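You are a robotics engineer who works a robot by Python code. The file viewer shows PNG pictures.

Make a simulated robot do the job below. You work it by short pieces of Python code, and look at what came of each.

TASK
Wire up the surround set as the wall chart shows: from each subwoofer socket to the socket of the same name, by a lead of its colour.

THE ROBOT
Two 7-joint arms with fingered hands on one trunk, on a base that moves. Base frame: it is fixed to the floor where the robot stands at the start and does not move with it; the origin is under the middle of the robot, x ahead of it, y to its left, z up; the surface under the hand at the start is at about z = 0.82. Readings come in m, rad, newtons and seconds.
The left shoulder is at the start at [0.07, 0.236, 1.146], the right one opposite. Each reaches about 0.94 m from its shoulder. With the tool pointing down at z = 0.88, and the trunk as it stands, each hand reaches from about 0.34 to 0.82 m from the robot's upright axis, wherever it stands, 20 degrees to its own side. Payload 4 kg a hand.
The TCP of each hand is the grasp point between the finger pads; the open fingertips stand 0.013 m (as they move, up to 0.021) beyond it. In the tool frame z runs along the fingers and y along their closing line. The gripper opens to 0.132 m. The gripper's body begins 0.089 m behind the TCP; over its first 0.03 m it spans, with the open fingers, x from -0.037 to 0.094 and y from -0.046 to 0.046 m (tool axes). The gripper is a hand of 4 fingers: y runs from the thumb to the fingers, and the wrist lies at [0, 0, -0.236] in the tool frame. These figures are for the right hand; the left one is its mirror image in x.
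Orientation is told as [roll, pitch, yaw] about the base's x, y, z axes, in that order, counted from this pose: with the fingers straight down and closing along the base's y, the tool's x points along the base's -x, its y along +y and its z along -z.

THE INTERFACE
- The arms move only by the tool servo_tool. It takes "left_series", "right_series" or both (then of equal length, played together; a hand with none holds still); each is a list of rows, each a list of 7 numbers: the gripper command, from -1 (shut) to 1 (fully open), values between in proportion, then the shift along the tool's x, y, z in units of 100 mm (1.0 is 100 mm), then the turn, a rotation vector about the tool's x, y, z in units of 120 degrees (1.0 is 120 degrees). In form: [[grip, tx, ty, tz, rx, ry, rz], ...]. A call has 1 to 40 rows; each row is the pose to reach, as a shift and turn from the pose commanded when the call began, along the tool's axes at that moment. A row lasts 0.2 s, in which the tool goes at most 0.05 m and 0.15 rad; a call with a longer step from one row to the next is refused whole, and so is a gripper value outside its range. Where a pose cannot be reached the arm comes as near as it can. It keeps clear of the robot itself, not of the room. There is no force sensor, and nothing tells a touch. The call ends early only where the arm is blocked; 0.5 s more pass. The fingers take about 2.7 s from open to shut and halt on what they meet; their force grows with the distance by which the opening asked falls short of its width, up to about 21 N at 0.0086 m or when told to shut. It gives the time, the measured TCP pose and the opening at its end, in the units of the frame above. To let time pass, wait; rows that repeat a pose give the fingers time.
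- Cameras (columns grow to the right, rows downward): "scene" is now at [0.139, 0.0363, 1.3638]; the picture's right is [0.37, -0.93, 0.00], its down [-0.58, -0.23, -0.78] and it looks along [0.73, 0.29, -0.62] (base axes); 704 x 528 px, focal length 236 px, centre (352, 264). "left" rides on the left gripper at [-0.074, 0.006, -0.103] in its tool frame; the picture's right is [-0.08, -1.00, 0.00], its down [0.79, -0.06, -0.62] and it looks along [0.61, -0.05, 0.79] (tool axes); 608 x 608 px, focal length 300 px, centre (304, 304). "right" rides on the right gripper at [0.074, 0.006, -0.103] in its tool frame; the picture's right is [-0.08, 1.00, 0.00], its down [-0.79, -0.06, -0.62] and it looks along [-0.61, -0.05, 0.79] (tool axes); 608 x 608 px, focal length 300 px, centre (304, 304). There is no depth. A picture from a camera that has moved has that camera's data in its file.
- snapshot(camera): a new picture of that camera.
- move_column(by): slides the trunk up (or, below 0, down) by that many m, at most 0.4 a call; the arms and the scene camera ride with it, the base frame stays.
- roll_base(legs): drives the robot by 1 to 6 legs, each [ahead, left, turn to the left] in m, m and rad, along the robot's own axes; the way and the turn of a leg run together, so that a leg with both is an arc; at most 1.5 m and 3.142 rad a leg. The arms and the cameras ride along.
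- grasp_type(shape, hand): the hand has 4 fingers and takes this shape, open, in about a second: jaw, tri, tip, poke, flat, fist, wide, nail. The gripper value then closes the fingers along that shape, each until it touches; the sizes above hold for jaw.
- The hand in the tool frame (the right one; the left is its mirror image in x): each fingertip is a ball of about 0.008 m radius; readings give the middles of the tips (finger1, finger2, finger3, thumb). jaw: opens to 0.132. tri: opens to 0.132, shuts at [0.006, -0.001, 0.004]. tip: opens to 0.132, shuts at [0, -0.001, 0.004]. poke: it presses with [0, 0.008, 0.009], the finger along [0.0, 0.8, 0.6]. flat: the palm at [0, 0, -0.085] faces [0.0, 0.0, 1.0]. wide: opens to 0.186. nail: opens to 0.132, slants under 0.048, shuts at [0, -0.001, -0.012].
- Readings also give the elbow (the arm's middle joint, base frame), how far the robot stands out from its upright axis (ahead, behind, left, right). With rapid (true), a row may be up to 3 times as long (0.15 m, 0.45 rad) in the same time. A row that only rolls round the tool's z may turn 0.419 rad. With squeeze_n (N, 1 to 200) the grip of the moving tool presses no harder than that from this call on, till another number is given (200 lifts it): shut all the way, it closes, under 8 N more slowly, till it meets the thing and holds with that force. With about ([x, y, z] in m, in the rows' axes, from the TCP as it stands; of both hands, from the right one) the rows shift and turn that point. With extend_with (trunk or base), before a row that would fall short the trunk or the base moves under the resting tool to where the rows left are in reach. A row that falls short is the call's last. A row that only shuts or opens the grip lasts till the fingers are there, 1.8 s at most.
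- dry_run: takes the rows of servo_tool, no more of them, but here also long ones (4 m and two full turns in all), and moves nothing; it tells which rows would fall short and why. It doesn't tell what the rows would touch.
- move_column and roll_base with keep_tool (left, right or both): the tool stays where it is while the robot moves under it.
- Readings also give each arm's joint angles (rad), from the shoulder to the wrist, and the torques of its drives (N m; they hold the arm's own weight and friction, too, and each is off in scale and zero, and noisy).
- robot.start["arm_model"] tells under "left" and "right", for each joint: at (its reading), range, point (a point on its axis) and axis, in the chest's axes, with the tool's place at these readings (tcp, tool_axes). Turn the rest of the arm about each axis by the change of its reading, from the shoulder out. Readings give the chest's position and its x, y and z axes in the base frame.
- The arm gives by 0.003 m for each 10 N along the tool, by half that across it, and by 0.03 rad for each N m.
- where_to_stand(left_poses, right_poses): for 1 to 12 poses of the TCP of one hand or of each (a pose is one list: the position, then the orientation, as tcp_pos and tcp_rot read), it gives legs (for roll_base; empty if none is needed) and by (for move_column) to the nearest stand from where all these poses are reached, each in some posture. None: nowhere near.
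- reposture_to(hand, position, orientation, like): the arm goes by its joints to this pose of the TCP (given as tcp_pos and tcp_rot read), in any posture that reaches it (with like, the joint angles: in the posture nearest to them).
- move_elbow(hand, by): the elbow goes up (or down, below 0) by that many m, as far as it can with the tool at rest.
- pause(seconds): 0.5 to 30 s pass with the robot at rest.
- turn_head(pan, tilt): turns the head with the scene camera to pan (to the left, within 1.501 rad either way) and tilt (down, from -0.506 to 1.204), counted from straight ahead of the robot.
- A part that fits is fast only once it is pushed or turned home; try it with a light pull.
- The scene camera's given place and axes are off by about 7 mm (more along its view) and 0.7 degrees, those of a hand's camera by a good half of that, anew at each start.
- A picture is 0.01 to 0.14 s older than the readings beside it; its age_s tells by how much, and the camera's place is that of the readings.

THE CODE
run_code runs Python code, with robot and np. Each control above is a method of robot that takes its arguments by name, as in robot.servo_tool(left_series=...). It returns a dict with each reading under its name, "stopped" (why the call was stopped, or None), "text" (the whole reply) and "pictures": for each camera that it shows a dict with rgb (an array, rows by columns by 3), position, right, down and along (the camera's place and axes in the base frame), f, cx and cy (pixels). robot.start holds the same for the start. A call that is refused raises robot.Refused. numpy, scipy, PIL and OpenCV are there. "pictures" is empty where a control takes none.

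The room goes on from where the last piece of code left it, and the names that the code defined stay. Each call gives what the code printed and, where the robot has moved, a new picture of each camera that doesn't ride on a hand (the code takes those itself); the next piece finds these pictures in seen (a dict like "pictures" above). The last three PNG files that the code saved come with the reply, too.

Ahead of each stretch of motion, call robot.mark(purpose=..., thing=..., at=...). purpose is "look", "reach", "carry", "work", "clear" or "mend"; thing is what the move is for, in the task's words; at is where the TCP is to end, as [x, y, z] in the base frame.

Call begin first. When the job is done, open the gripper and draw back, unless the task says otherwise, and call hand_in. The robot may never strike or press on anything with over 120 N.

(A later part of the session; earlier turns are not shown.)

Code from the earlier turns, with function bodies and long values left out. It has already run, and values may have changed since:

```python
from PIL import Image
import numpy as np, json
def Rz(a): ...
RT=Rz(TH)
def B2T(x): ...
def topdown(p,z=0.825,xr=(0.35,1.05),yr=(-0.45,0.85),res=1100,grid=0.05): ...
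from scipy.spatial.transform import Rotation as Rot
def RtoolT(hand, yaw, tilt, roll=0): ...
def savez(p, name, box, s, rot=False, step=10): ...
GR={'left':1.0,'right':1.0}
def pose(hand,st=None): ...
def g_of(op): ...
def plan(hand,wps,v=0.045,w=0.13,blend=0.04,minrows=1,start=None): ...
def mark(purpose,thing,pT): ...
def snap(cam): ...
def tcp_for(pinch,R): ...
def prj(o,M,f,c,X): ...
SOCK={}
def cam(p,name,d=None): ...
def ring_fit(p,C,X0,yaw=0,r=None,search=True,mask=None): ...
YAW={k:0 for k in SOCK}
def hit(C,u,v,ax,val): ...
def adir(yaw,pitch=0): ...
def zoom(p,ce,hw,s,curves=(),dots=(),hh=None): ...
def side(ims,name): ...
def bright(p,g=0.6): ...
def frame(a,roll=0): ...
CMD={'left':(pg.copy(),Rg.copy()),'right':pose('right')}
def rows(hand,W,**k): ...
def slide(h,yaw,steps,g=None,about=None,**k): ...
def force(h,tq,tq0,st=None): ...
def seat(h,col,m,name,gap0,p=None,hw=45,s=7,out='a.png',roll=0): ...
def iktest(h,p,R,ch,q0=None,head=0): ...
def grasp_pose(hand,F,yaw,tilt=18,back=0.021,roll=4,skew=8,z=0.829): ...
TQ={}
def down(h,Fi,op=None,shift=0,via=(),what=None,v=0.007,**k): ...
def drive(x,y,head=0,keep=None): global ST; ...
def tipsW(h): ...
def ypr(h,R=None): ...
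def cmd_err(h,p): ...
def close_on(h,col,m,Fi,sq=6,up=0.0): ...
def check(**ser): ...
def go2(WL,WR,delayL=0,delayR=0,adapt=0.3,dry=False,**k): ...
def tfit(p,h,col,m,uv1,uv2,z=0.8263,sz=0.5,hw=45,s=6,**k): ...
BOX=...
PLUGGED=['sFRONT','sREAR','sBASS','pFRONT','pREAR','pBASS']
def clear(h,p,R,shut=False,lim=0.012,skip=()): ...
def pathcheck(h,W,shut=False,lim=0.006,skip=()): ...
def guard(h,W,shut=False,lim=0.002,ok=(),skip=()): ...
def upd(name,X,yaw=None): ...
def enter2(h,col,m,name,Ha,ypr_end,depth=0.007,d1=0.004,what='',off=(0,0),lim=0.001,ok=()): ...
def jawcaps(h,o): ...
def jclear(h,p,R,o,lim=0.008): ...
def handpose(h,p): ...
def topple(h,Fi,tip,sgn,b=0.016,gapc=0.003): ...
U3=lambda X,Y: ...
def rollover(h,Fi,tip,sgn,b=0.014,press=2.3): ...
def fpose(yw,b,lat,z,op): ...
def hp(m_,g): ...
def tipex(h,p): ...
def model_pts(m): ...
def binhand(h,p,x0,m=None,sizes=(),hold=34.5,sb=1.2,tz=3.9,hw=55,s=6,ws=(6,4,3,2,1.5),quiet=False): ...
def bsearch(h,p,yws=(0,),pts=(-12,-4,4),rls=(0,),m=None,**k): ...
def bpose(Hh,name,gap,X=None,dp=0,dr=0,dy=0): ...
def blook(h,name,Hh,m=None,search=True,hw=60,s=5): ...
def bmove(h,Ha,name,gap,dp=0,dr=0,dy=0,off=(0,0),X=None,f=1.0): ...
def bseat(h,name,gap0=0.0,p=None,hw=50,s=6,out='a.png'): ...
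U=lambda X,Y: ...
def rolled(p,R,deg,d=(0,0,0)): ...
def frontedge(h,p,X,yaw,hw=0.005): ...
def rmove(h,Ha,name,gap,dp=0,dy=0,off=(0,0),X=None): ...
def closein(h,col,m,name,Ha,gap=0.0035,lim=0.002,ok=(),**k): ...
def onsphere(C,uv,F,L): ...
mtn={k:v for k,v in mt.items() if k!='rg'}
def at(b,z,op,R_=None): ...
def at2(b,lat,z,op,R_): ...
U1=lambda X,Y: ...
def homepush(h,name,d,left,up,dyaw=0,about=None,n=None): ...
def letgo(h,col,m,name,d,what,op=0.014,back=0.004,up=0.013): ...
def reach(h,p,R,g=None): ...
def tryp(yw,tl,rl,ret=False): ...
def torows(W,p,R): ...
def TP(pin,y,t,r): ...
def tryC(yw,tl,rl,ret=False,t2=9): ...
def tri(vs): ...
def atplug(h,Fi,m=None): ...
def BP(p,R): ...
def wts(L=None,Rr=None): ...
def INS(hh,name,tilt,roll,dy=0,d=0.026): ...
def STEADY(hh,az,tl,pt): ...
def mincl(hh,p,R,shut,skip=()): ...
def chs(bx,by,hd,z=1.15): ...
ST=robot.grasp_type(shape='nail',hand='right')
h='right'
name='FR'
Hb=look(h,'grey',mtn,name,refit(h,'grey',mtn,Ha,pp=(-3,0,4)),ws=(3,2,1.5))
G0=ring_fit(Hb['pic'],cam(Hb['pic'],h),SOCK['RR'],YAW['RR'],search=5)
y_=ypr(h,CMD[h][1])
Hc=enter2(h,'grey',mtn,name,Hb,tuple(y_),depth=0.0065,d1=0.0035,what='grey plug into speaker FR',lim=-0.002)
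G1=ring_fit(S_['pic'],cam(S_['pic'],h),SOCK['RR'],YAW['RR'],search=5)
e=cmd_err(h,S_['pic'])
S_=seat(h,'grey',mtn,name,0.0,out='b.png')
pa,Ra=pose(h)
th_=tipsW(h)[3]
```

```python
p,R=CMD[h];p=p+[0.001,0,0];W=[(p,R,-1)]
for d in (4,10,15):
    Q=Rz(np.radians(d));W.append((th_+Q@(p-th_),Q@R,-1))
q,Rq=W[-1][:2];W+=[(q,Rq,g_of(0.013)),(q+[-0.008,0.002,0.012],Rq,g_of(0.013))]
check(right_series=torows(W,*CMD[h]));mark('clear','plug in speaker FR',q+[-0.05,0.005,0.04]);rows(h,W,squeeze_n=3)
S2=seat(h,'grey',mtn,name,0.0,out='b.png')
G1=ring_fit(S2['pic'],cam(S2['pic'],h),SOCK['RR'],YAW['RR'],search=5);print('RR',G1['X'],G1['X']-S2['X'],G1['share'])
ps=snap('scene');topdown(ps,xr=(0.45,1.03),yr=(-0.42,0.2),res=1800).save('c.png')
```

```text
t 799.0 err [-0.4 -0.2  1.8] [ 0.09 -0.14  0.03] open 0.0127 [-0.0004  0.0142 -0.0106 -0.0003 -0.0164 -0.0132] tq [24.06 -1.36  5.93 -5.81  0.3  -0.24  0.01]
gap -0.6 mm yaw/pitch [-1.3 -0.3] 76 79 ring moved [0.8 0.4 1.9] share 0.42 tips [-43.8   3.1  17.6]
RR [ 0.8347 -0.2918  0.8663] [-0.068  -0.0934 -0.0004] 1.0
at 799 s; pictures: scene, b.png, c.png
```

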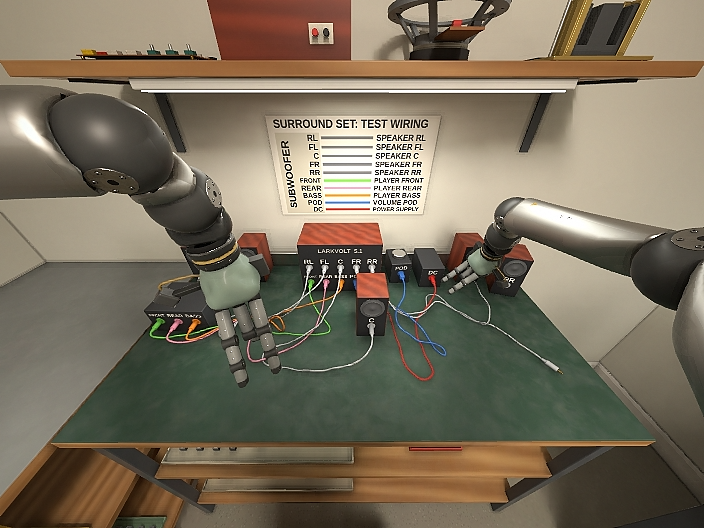

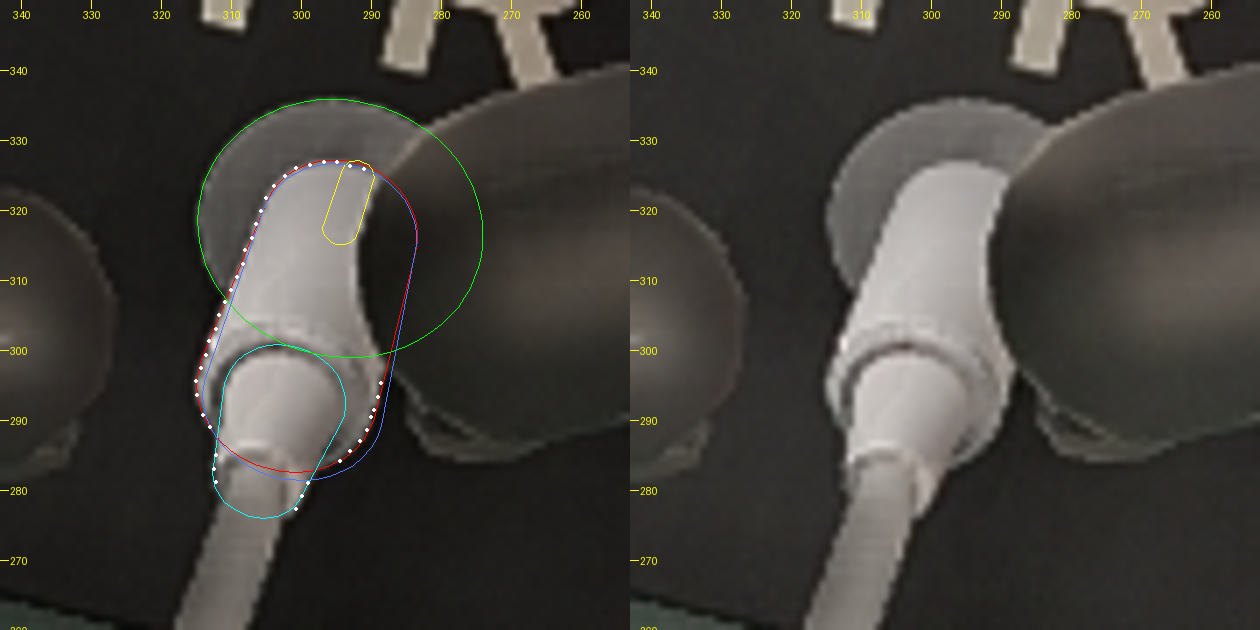

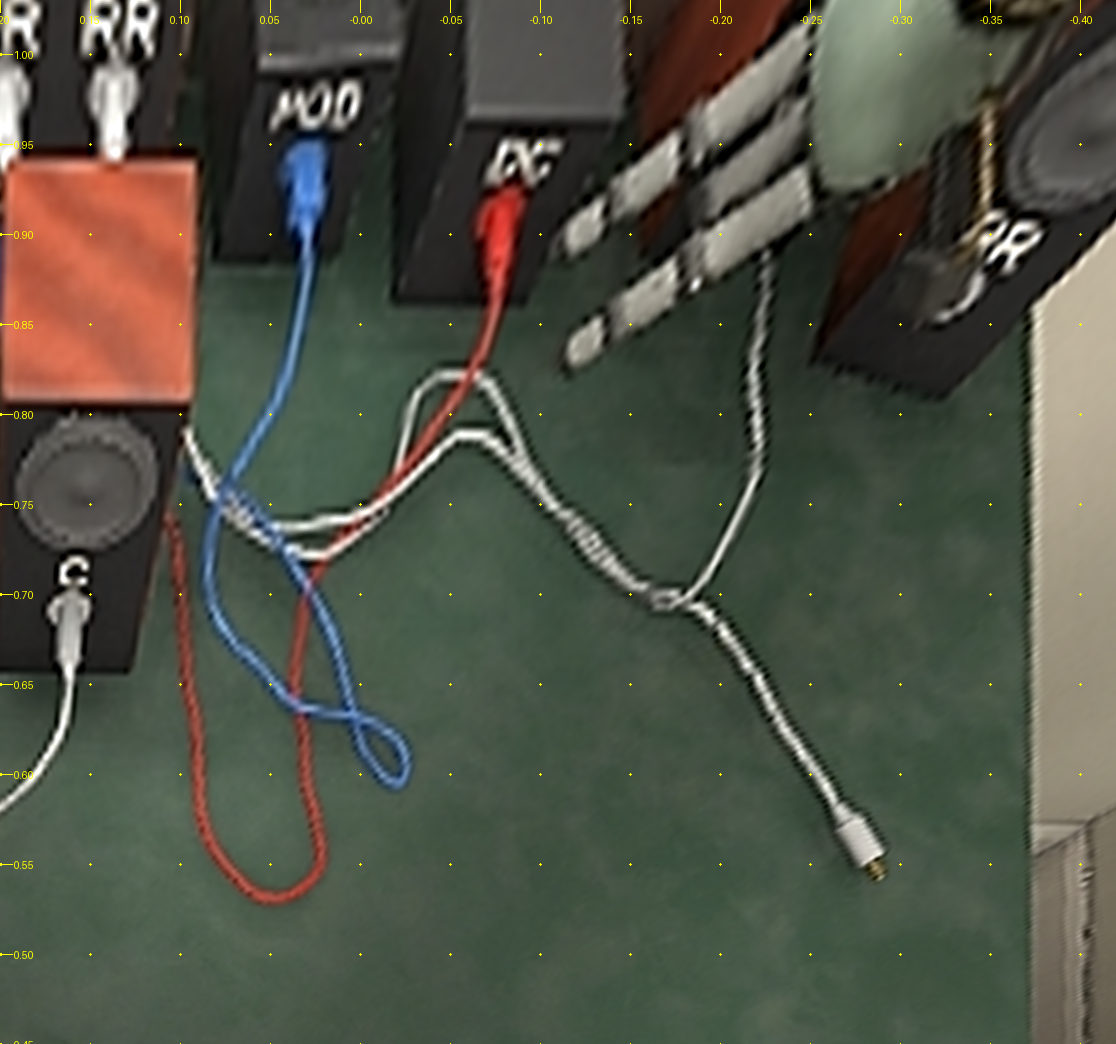

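```python
PLUGGED.append('FR')
Cs_=cam(ps,'scene');savez(ps,'a.png',(520,345,580,385),14)
pt=SOCK['RR']+adir(YAW['RR'])*0.03;pt[2]=0.976
for by,hd in ((-0.20,0),(-0.20,-5),(-0.20,-10)):
    print('--',by,hd);c_=chs(0.092,by,hd)
    R_=RtoolT('left',-145,22,-7);iktest('left',tcp_for((0.585,-0.267,0.83),R_),R_,c_,q0=[1.9,0.1,-2.0,1.5,-1.1,0.3,-0.8],head=hd)
    for tl,rl in ((20,10),(14,10),(14,18),(8,18)): iktest('left',*INS('left','RR',tl,rl),c_,head=hd)
    for az,tl in ((70,45),(60,50),(80,45)): iktest('right',*STEADY('right',az,tl,pt),c_,q0=[1.9,0.1,-2.0,1.0,-0.9,0.3,2.5],head=hd)
```

```text
-- -0.2 0
left [ 0.58  -0.267  0.82 ] [ 1.8  -0.07 -2.12  1.22 -1.06  0.81 -1.16] err 0.000 0.000 elb [ 0.5  -0.02  1.21] w5 [ 0.64 -0.24  1.11]
left [ 0.811 -0.289  0.859] [ 1.78 -0.11 -2.13  0.88 -0.83  0.38  0.94] err 0.000 0.000 elb [ 0.5  -0.03  1.21] w5 [ 0.7  -0.22  1.14]
left [ 0.81  -0.289  0.859] [ 1.77 -0.24 -2.3   0.68 -0.81  0.66  0.95] err 0.000 0.000 elb [ 0.49 -0.07  1.2 ] w5 [ 0.71 -0.24  1.14]
left [ 0.809 -0.29   0.859] [ 1.74 -0.14 -2.19  0.73 -0.76  0.65  0.93] err 0.000 0.000 elb [ 0.5  -0.04  1.19] w5 [ 0.72 -0.2   1.13]
left [ 0.808 -0.29   0.859] [ 1.72 -0.26 -2.47  0.53 -0.58  0.97  1.08] err 0.000 0.000 elb [ 0.49 -0.07  1.18] w5 [ 0.73 -0.21  1.12]
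right [ 0.863 -0.286  0.993] [ 1.78  0.4  -1.83  0.88 -0.82  0.72  2.49] err 0.000 0.000 elb [ 0.49 -0.55  1.21] w5 [ 0.75 -0.45  1.22]
right [ 0.863 -0.286  0.994] [ 1.74  0.57 -1.75  1.16 -0.68  0.46  2.61] err 0.000 0.000 elb [ 0.47 -0.6   1.2 ] w5 [ 0.72 -0.47  1.2 ]
right [ 0.864 -0.286  0.993] [ 1.8   0.26 -2.06  0.62 -0.73  1.06  2.52] err 0.000 0.000 elb [ 0.5  -0.5   1.21] w5 [ 0.77 -0.44  1.21]
-- -0.2 -5
left [ 0.58  -0.267  0.82 ] [ 1.79  0.08 -2.08  1.33 -1.08  0.73 -1.12] err 0.000 0.000 elb [ 0.52 -0.    1.21] w5 [ 0.64 -0.24  1.11]
left [ 0.811 -0.289  0.859] [ 1.8   0.05 -2.1   1.04 -0.84  0.3   0.97] err 0.000 0.000 elb [ 0.52 -0.01  1.21] w5 [ 0.7  -0.22  1.14]
left [ 0.81  -0.289  0.859] [ 1.79 -0.05 -2.18  0.86 -0.89  0.51  0.92] err 0.000 0.000 elb [ 0.52 -0.05  1.21] w5 [ 0.72 -0.23  1.15]
left [ 0.809 -0.29   0.859] [ 1.76  0.05 -2.1   0.9  -0.82  0.52  0.92] err 0.000 0.000 elb [ 0.52 -0.01  1.2 ] w5 [ 0.73 -0.2   1.14]
left [ 0.808 -0.29   0.859] [ 1.76 -0.08 -2.28  0.7  -0.78  0.8   0.94] err 0.000 0.000 elb [ 0.52 -0.05  1.2 ] w5 [ 0.74 -0.21  1.14]
right [ 0.863 -0.286  0.993] [ 1.77  0.21 -1.91  0.7  -0.77  0.84  2.5 ] err 0.000 0.000 elb [ 0.48 -0.52  1.21] w5 [ 0.75 -0.44  1.21]
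right [ 0.863 -0.286  0.994] [ 1.72  0.4  -1.74  1.02 -0.69  0.51  2.57] err 0.000 0.000 elb [ 0.46 -0.58  1.2 ] w5 [ 0.72 -0.47  1.2 ]
right [ 0.864 -0.286  0.993] [ 1.75  0.07 -2.2   0.43 -0.49  1.22  2.72] err 0.000 0.000 elb [ 0.48 -0.47  1.2 ] w5 [ 0.76 -0.44  1.19]
-- -0.2 -10
left [ 0.58  -0.267  0.82 ] [ 1.79  0.22 -2.06  1.44 -1.09  0.67 -1.07] err 0.000 0.000 elb [0.54 0.01 1.21] w5 [ 0.65 -0.24  1.11]
left [ 0.811 -0.289  0.859] [ 1.82  0.2  -2.1   1.18 -0.85  0.23  1.01] err 0.000 0.000 elb [ 0.54 -0.    1.22] w5 [ 0.71 -0.21  1.14]
left [ 0.81  -0.289  0.859] [ 1.81  0.12 -2.13  1.02 -0.91  0.41  0.95] err 0.000 0.000 elb [ 0.54 -0.03  1.22] w5 [ 0.73 -0.23  1.15]
left [ 0.809 -0.29   0.859] [ 1.78  0.21 -2.08  1.06 -0.83  0.43  0.94] err 0.000 0.000 elb [0.54 0.   1.21] w5 [ 0.73 -0.19  1.14]
left [ 0.808 -0.29   0.859] [ 1.78  0.11 -2.16  0.87 -0.87  0.65  0.89] err 0.000 0.000 elb [ 0.54 -0.03  1.21] w5 [ 0.75 -0.21  1.14]
right [ 0.863 -0.286  0.993] [ 1.76  0.01 -2.07  0.5  -0.59  1.01  2.63] err 0.000 0.000 elb [ 0.46 -0.48  1.2 ] w5 [ 0.74 -0.44  1.2 ]
right [ 0.863 -0.286  0.994] [ 1.71  0.22 -1.75  0.85 -0.69  0.59  2.54] err 0.000 0.000 elb [ 0.45 -0.55  1.19] w5 [ 0.71 -0.46  1.2 ]
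right [ 0.864 -0.286  0.993] [ 1.66 -0.12 -2.31  0.18 -0.18  1.34  2.98] err 0.001 0.032 elb [ 0.47 -0.44  1.16] w5 [ 0.75 -0.45  1.17]
at 799 s; pictures: a.png
```

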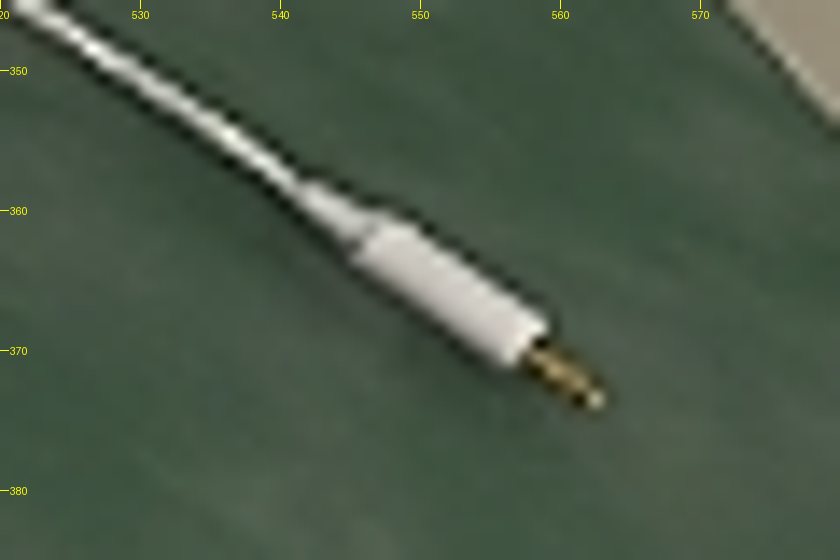

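```python
savez(bright(ps,0.7),'a.png',(500,200,704,528),4,step=20)
for uv in [(598,362),(640,395),(704,455)]: print(uv,hit(Cs_,*uv,2,0.08).round(2))
G5F=hit(Cs_,557.3,369.6,2,0.8265);G5R=hit(Cs_,546.5,362,2,0.8265);print(G5F,G5R,np.degrees(np.arctan2(*(G5F-G5R)[[1,0]])))
pl=snap('left');Image.fromarray(bright(pl,0.7)['rgb']).rotate(180).resize((1216,1216),Image.BICUBIC).save('b.png')
```

```text
(598, 362) [ 1.05 -1.25  0.08]
(640, 395) [ 0.86 -1.31  0.08]
(704, 455) [ 0.6  -1.34  0.08]
[ 0.5617 -0.2853  0.8265] [ 0.582  -0.2725  0.8265] -147.72318670491546
at 799 s; pictures: a.png, b.png
```

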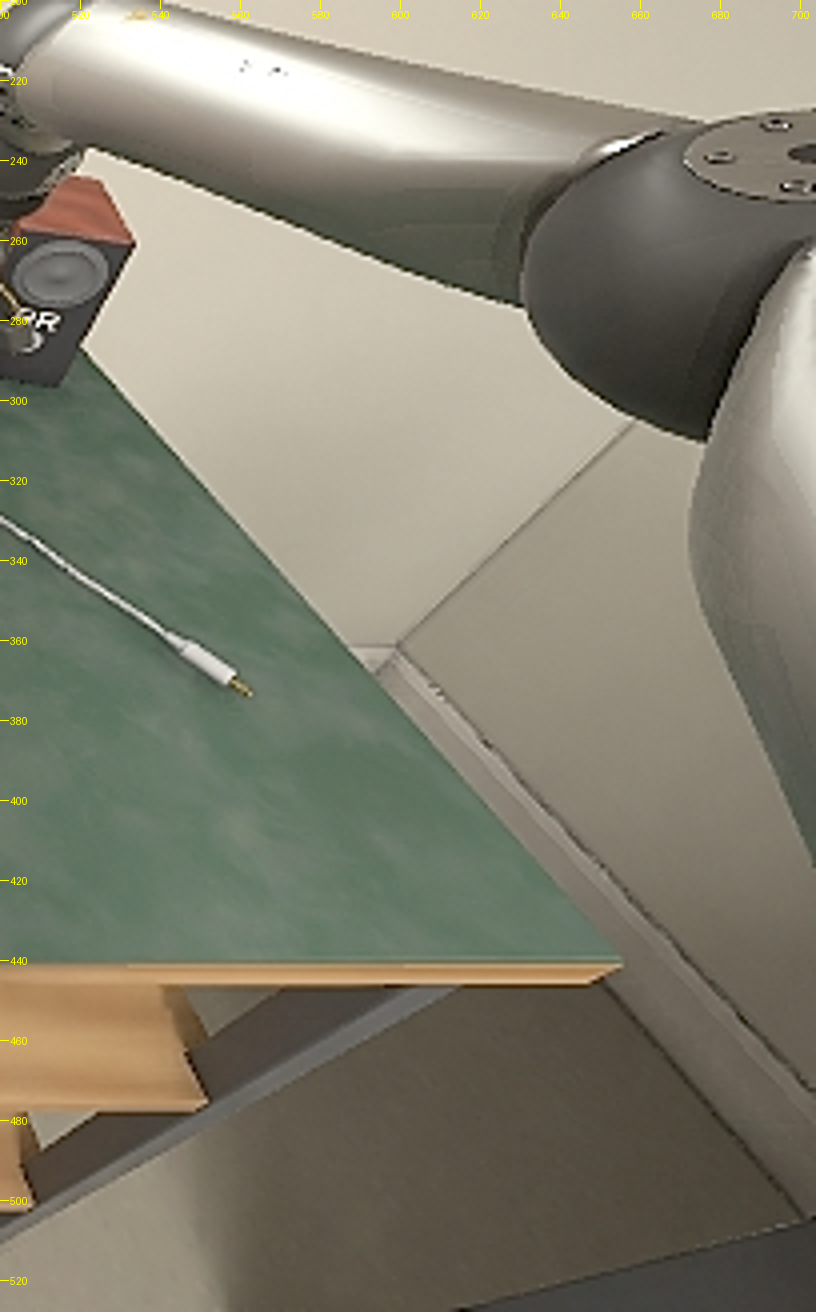

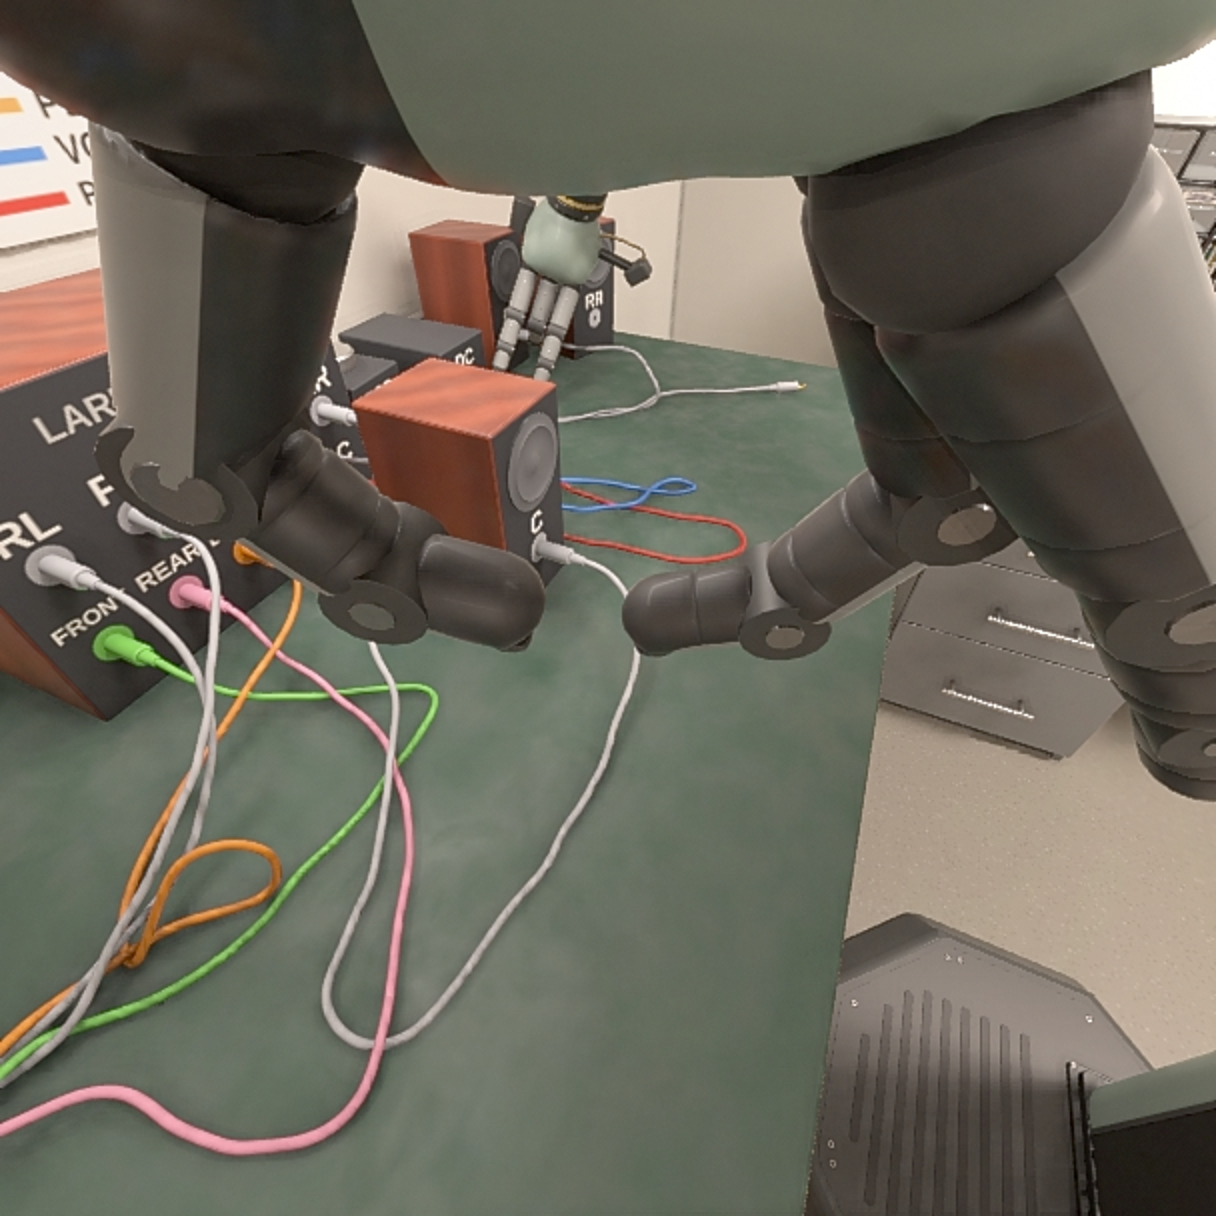

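```python
Cl=cam(pl,'left')
for q in [(1060,760),(890,705)]: print(q,hit(Cl,*U(*q),2,0.0).round(3))
for q in [(910,912),(1075,982)]: print('base',q,[hit(Cl,*U(*q),2,z).round(3) for z in (0.1,0.15,0.2)])
print([hit(Cs_,*uv,2,z).round(2) for uv in [(615,527),(703,505)] for z in (0.6,0.75,0.85)])
print(ST['stands out'],ST['right_elbow'] if 'right_elbow' in ST else [k for k in ST if 'elbow' in k])
```

```text
(1060, 760) [-0.137 -0.606  0.   ]
(890, 705) [ 0.217 -0.607  0.   ]
base (910, 912) [array([ 0.171, -0.085,  0.1  ]), array([ 0.186, -0.058,  0.15 ]), array([ 0.201, -0.032,  0.2  ])]
base (1075, 982) [array([-0.067, -0.081,  0.1  ]), array([-0.04 , -0.055,  0.15 ]), array([-0.013, -0.029,  0.2  ])]
[array([ 0.33, -0.36,  0.6 ]), array([ 0.31, -0.25,  0.75]), array([ 0.3 , -0.17,  0.85]), array([ 0.36, -0.6 ,  0.6 ]), array([ 0.34, -0.44,  0.75]), array([ 0.32, -0.33,  0.85])]
[0.792, 0.288, 0.528, 0.482] [0.4905, -0.0552, 1.2084]
at 799 s; pictures: none, as the robot has not moved
```

```python
h='right';p,R=CMD[h]
pS,RS=STEADY('right',66,47,pt);print(pS,RS.round(2))
Rmid=Rot.from_rotvec(Rot.from_matrix(RS@R.T).as_rotvec()*0.35).as_matrix()@R
W=plan(h,[(p+[-0.045,0.006,0.03],R,g_of(0.02)),((0.76,-0.13,1.0),Rmid),((0.76,0.0,1.08),RS,1.0)],start=CMD[h],v=0.045,w=0.14,blend=0.03);print(len(W))
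pathcheck(h,W,False,0.004);guard(h,W,False,-0.002);check(right_series=torows(W,*CMD[h]))
mark('clear','plug in speaker FR',W[-1][0]);rows(h,W,squeeze_n=200)
ST=robot.grasp_type(shape='jaw',hand='right');GR[h]=1.0
print(tipsW('right').round(3),tipsW('left').round(3),ST['stands out'],ST['right_joint angles'])
```

```text
[ 0.8633 -0.286   0.9934] [[ 0.    0.95  0.3 ]
 [ 0.71 -0.21  0.67]
 [ 0.7   0.21 -0.68]]
19
  row 0 [ 0.847 -0.194  0.881] ['thumb-RRs 2']
t 804.0 err [-1.2  0.2 -0.6] [-0.01  0.08  0.17] open 0.1265 [-0.0001  0.0731  0.0049 -0.0003 -0.0733  0.0034] tq [19.54 -1.64  9.06 -2.6   1.03  0.23  0.01]
[[ 0.832  0.004  1.108]
 [ 0.831 -0.012  1.092]
 [ 0.832 -0.027  1.074]
 [ 0.689  0.019  1.061]] [[0.417 0.368 1.049]
 [0.508 0.376 1.051]
 [0.434 0.325 1.056]
 [0.538 0.386 1.052]] [0.756, 0.288, 0.528, 0.56] [1.868, 0.916, -1.557, 1.389, -1.11, 0.59, 2.421]
at 805 s; pictures: scene
```

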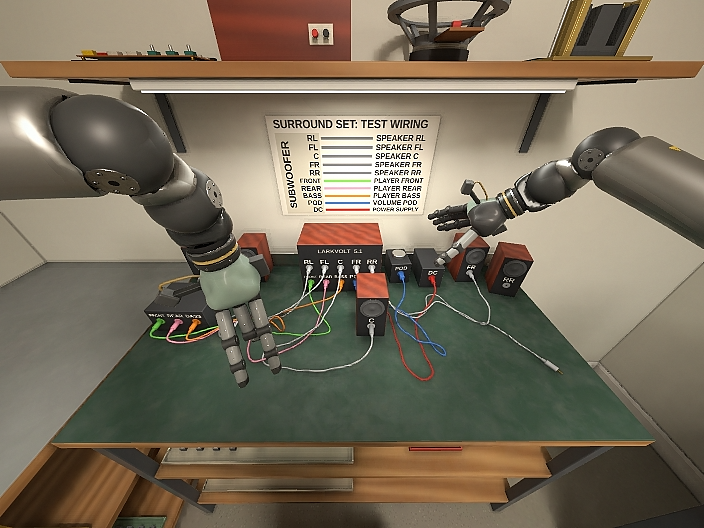

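```python
for q in [(1160,118),(1210,120),(1200,200)]: print(q,[hit(Cl,*U(*q),1,y).round(2) for y in (-0.65,-0.85,-1.1)])
pr=snap('right');Image.fromarray(bright(pr,0.8)['rgb']).rotate(180).save('a.png')
print(B2T(ST['right_elbow']),B2T(ST['left_elbow']))
```

```text
(1160, 118) [array([ 0.26, -0.65,  1.07]), array([ 0.22, -0.85,  1.06]), array([ 0.17, -1.1 ,  1.04])]
(1210, 120) [array([ 0.21, -0.65,  1.07]), array([ 0.16, -0.85,  1.06]), array([ 0.1 , -1.1 ,  1.04])]
(1200, 200) [array([ 0.18, -0.65,  0.99]), array([ 0.12, -0.85,  0.97]), array([ 0.05, -1.1 ,  0.94])]
[ 0.3809 -0.2723  1.2201] [0.3477 0.6709 1.3535]
at 805 s; pictures: a.png
```

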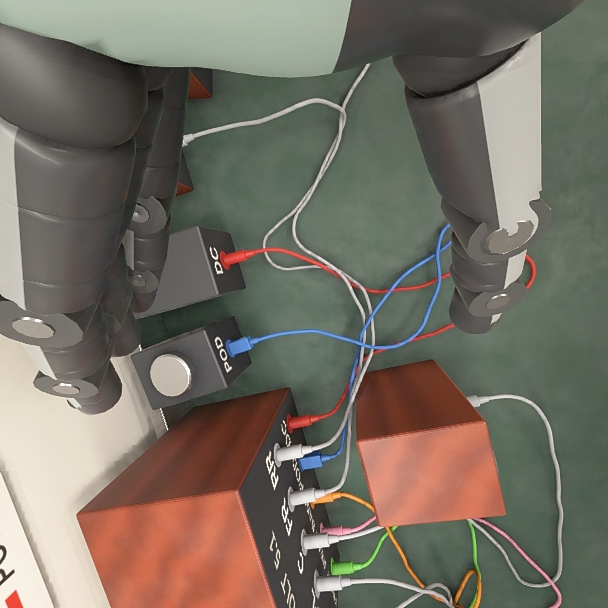

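```python
hk=[k for k in ST if 'head' in k and 'robot' not in k];print({k:ST[k] for k in hk})
al=RT.T@np.array(ps['along']);HEAD0=(float(np.arctan2(al[1],al[0])),float(-np.arcsin(al[2])));print(HEAD0)
mark('look','room on the right before driving',pose('right')[0])
ST=robot.turn_head(pan=-1.0,tilt=HEAD0[1]);p2=snap('scene');Image.fromarray(bright(p2,0.8)['rgb']).resize((1408,1056),Image.BICUBIC).save('a.png')
```

```text
{'head pan, tilt': [-0.002, 0.62]}
(-0.00905073244897223, 0.6232780891052554)
at 807 s; pictures: scene, a.png
```

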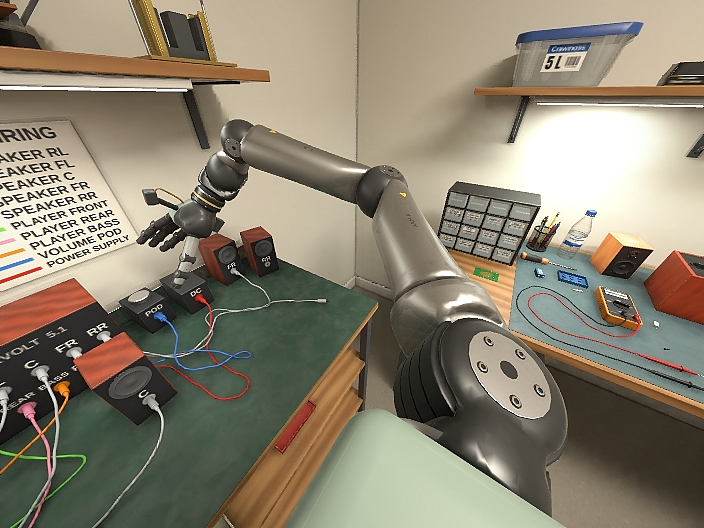

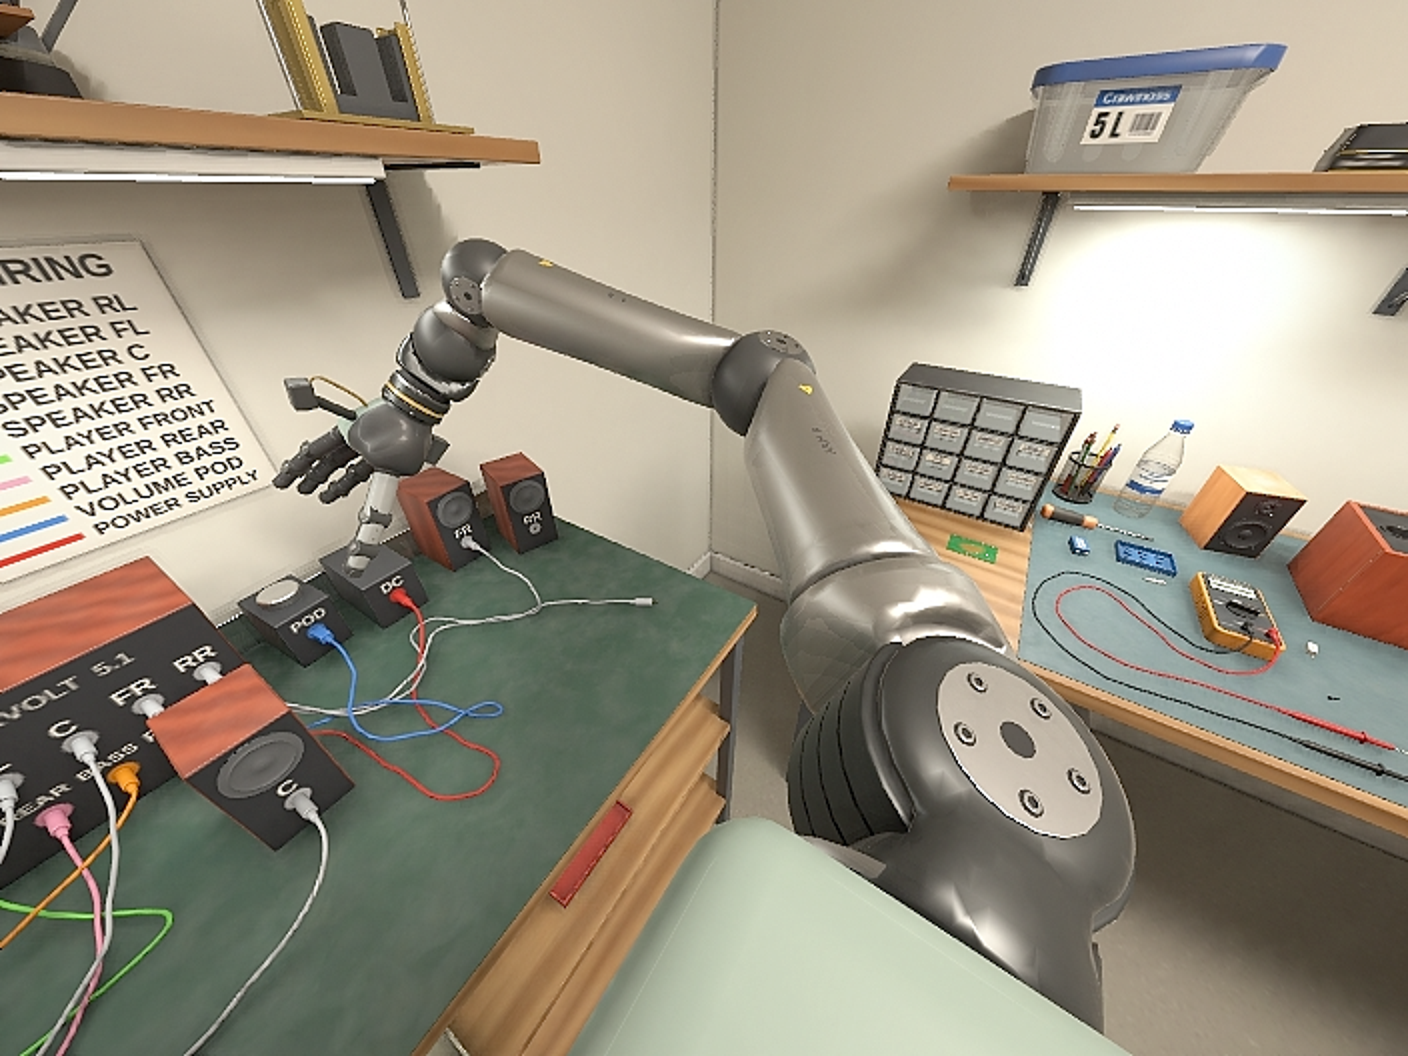

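```python
ST=robot.turn_head(pan=0.0,tilt=0.62)
mark('reach','grey lead for RR',(0.585,-0.27,0.82))
drive(0.092,-0.195,0)
ps=snap('scene');topdown(ps,xr=(0.45,1.03),yr=(-0.42,0.2),res=1800).save('c.png');print(pose('left')[0],pose('right')[0])
```

```text
base [ 0.0931 -0.1944  0.    ] 0.21 None t 811.3
[ 0.5226 -0.0357  1.0398] [ 0.7615 -0.4138  1.0783]
at 811 s; pictures: scene, c.png
```

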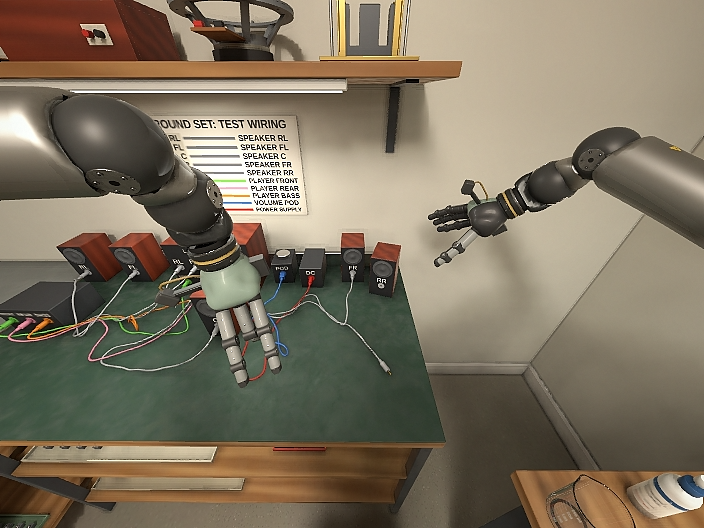

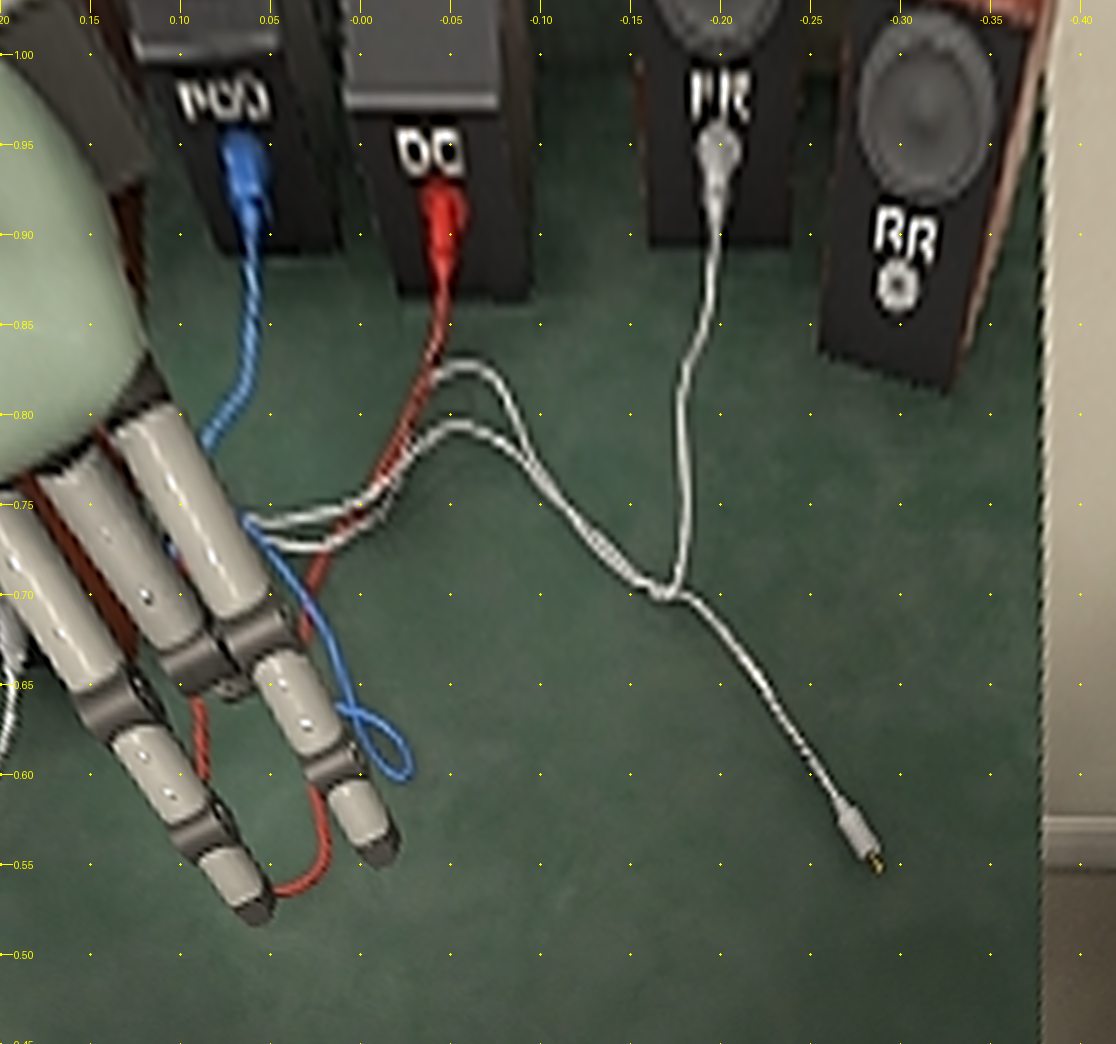

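```python
Cs_=cam(ps,'scene');print(hit(Cs_,388,372,2,0.8265),prj(*Cs_,G5F),prj(*Cs_,SOCK['RR']))
BOX['RRs']=((SOCK['RR'][0],SOCK['RR'][1]),-17.2,0.1,0.079,0.968)
pgL,RgL=grasp_pose('left',G5F,-147.7,tilt=22,back=0.036,roll=7,skew=-2,z=0.8298)
WL=plan('left',[(pgL+[0.0,0.05,0.10],RgL,g_of(0.014)),(pgL+[0,0,0.03],RgL)],start=CMD['left'],v=0.045,w=0.13,blend=0.04);guard('left',WL,False,0.004)
pS,RS=STEADY('right',66,47,pt)
WR=plan('right',[(pS+[-0.02,-0.04,0.06],RS,-1),(pS+[0,0,0.025],RS)],start=CMD['right'],v=0.045,blend=0.03);print(len(WL),len(WR),[jclear('right',w[0],w[1],(w[2]+1)*0.066,0.01) for w in WR[-6:]],jclear('right',pS,RS,0,0.012))
for tl,rl in ((20,8),(14,10),(10,14)):
    pi_,Ri=INS('left','RR',tl,rl);Rm=RtoolT('left',-85,20,-7)
    L2=[WL[-1],(pgL,RgL,0),(np.array([0.65,-0.27,0.87]),Rm,0),(pi_-adir(-17)*0.04,Ri,0),(pi_,Ri,0),(pi_+adir(-17)*0.004,Ri,0)];R2=[WR[-1]]*3+[(pS,RS,-1),(pS+[0,0,-0.012],RS,-1),(pS+[0,0,-0.012],RS,-1)]
    print(tl,rl,robot.dry_run(left_series=torows(L2,*CMD['left']),right_series=torows(R2,*CMD['right']))['text'].split('\n')[0][:250],clear('left',*INS('left','RR',tl,rl,d=0.0335),False,0.012))
```

```text
[ 0.5588 -0.2847  0.8265] [[388.1039 370.8588]] [[381.3542 285.825 ]]
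14 16 [{}, {}, {}, {}, {}, {}] {'front-RRs': np.float64(-0.6)}
20 8 every row is in reach []
14 10 every row is in reach []
10 14 every row is in reach ['front-RRs 10']
at 811 s; pictures: scene
```

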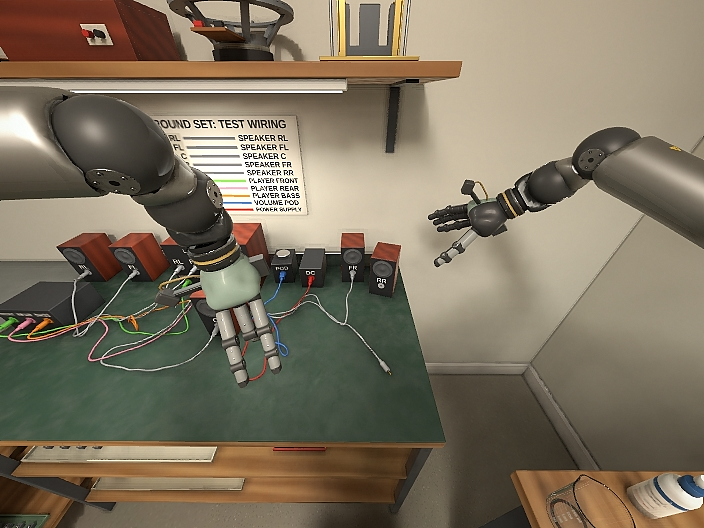

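```python
mark('reach','grey lead for RR',pgL)
go2(WL,WR)
h='left';pl=snap(h);C=cam(pl,h)
Fi=tfit(pl,h,'grey',mtn,prj(*C,G5F)[0],prj(*C,G5F-adir(-147.7)*0.026)[0]);side([Fi['im'],zoom(bright(pl,0.8),(304,280),140,2)],'a.png')
print(tipsW('right').round(4));pr=snap('right');Image.fromarray(bright(pr,0.8)['rgb']).rotate(180).save('b.png')
```

```text
left t 815.5 p [ 0.588  -0.2635  0.8495] open 0.014 q [ 1.93 -0.1  -2.23  1.28 -0.88  0.92 -1.02] elb [ 0.49 -0.01  1.26] stopped None
  err [ 0.9  2.1 -0.1] [-0.19 -0.07  0.24] tq [22.53  2.99  6.43 -4.16  0.1   0.37  0.07]
right t 815.5 p [ 0.8649 -0.2854  1.0194] open 0.0002 q [ 1.74  0.47 -1.59  0.94 -0.98  0.55  2.4 ] elb [ 0.48 -0.56  1.2 ] stopped None
  err [1.7 0.6 1. ] [ 0.05  0.08 -0.  ] tq [25.09  0.76  7.83 -2.26  1.02  0.27  0.06]
grey [ 560.7 -287.2  826.3 -147.7   -0.3    0. ] 113 121
[[ 0.859  -0.2679  1.0344]
 [ 0.8759 -0.2827  1.017 ]
 [ 0.8606 -0.3005  1.0018]
 [ 0.8637 -0.2841  1.0185]]
at 816 s; pictures: scene, a.png, b.png
```

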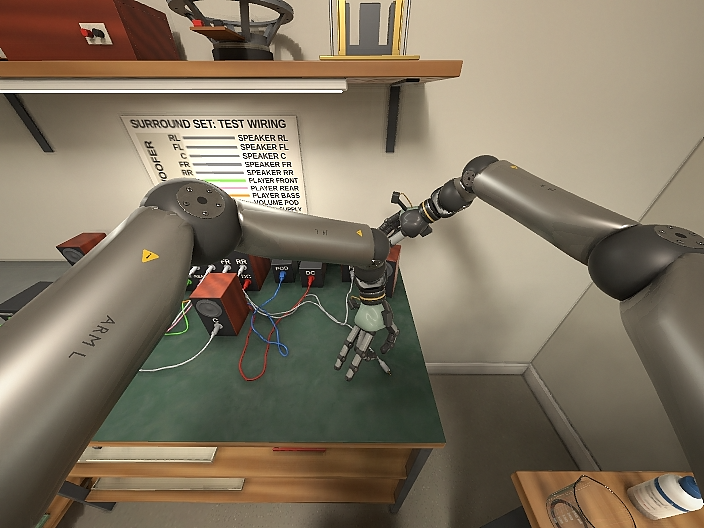

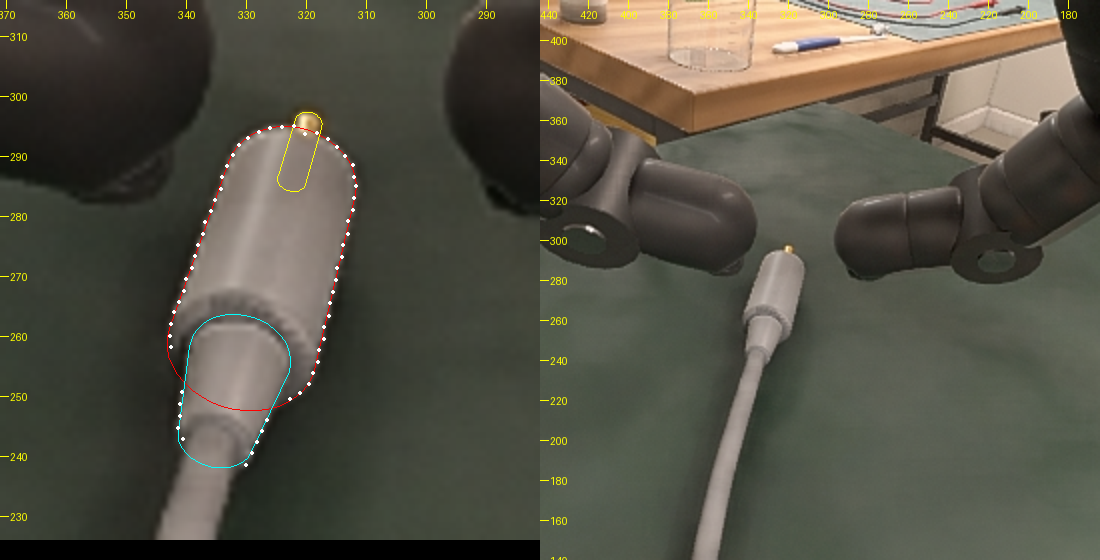

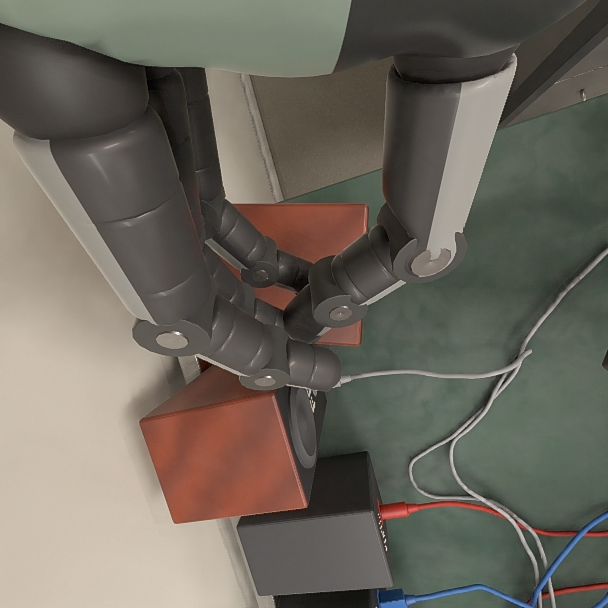

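```python
down(h,Fi,op=0.012,tilt=22,back=0.035,roll=7,skew=0,z=0.8295)
F3=atplug(h,Fi)
```

```text
err [-1.4  0.8  1.5] [-0.07 -0.05  0.21] tq [20.79  2.87  4.68 -3.85 -0.08  0.11  0.02]
  tips z [0.8356 0.8322 0.8528 0.8309]
[ 563.7 -286.8  826.1 -148.7   -0.1   -0. ] 83 87 [[-32.  -15.9   5.7]
 [-34.4  13.4   4.3]] mid [-33.2  -1.2   5. ]
at 817 s; pictures: scene, a.png
```

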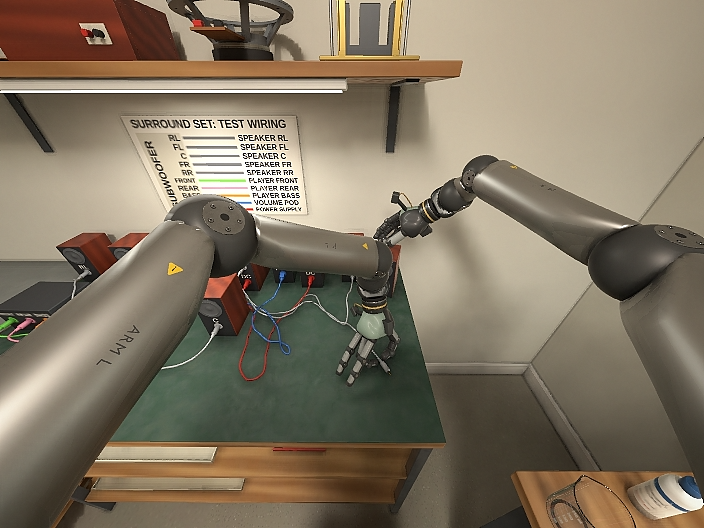

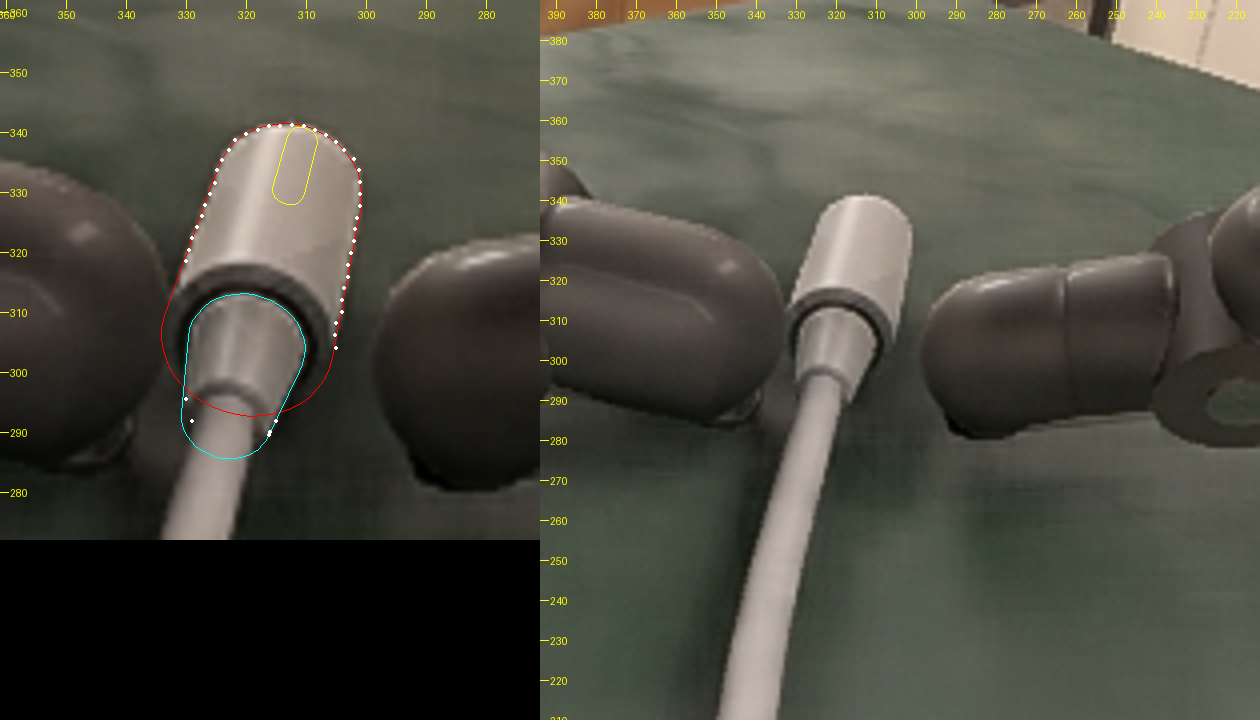

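```python
p,R=CMD[h];a=adir(F3['x'][3]);q=p-a*0.0018+frame(a)[:,1]*0.0008+[0,0,-0.0005]
rows(h,[(q,R,GR[h])])
H7=close_on(h,'grey',mtn,F3,sq=8)
```

```text
t 817.6 err [-1.5  0.4  1.3] [-0.18  0.01  0.12] open 0.0131 [ 0.0009  0.0136 -0.0106 -0.0001 -0.0149 -0.0132] tq [21.24  1.97  4.41 -4.39 -0.04  0.06  0.04]
t 819.3 err [0.6 1.7 2. ] [0.14 0.1  0.16] open 0.0 [-0.0004  0.0082 -0.0101 -0.0004 -0.011  -0.0134] tq [21.43  1.8   5.01 -4.65  0.12  0.22 -0.02]
inhand [ 30.4  -0.1  -3.4  -2.3 -19.7   0. ] b 33.5 tips off [0.2 3.9] 52 58 sd [0.2  0.06 0.21 0.62 0.29]
at 819 s; pictures: scene, a.png
```

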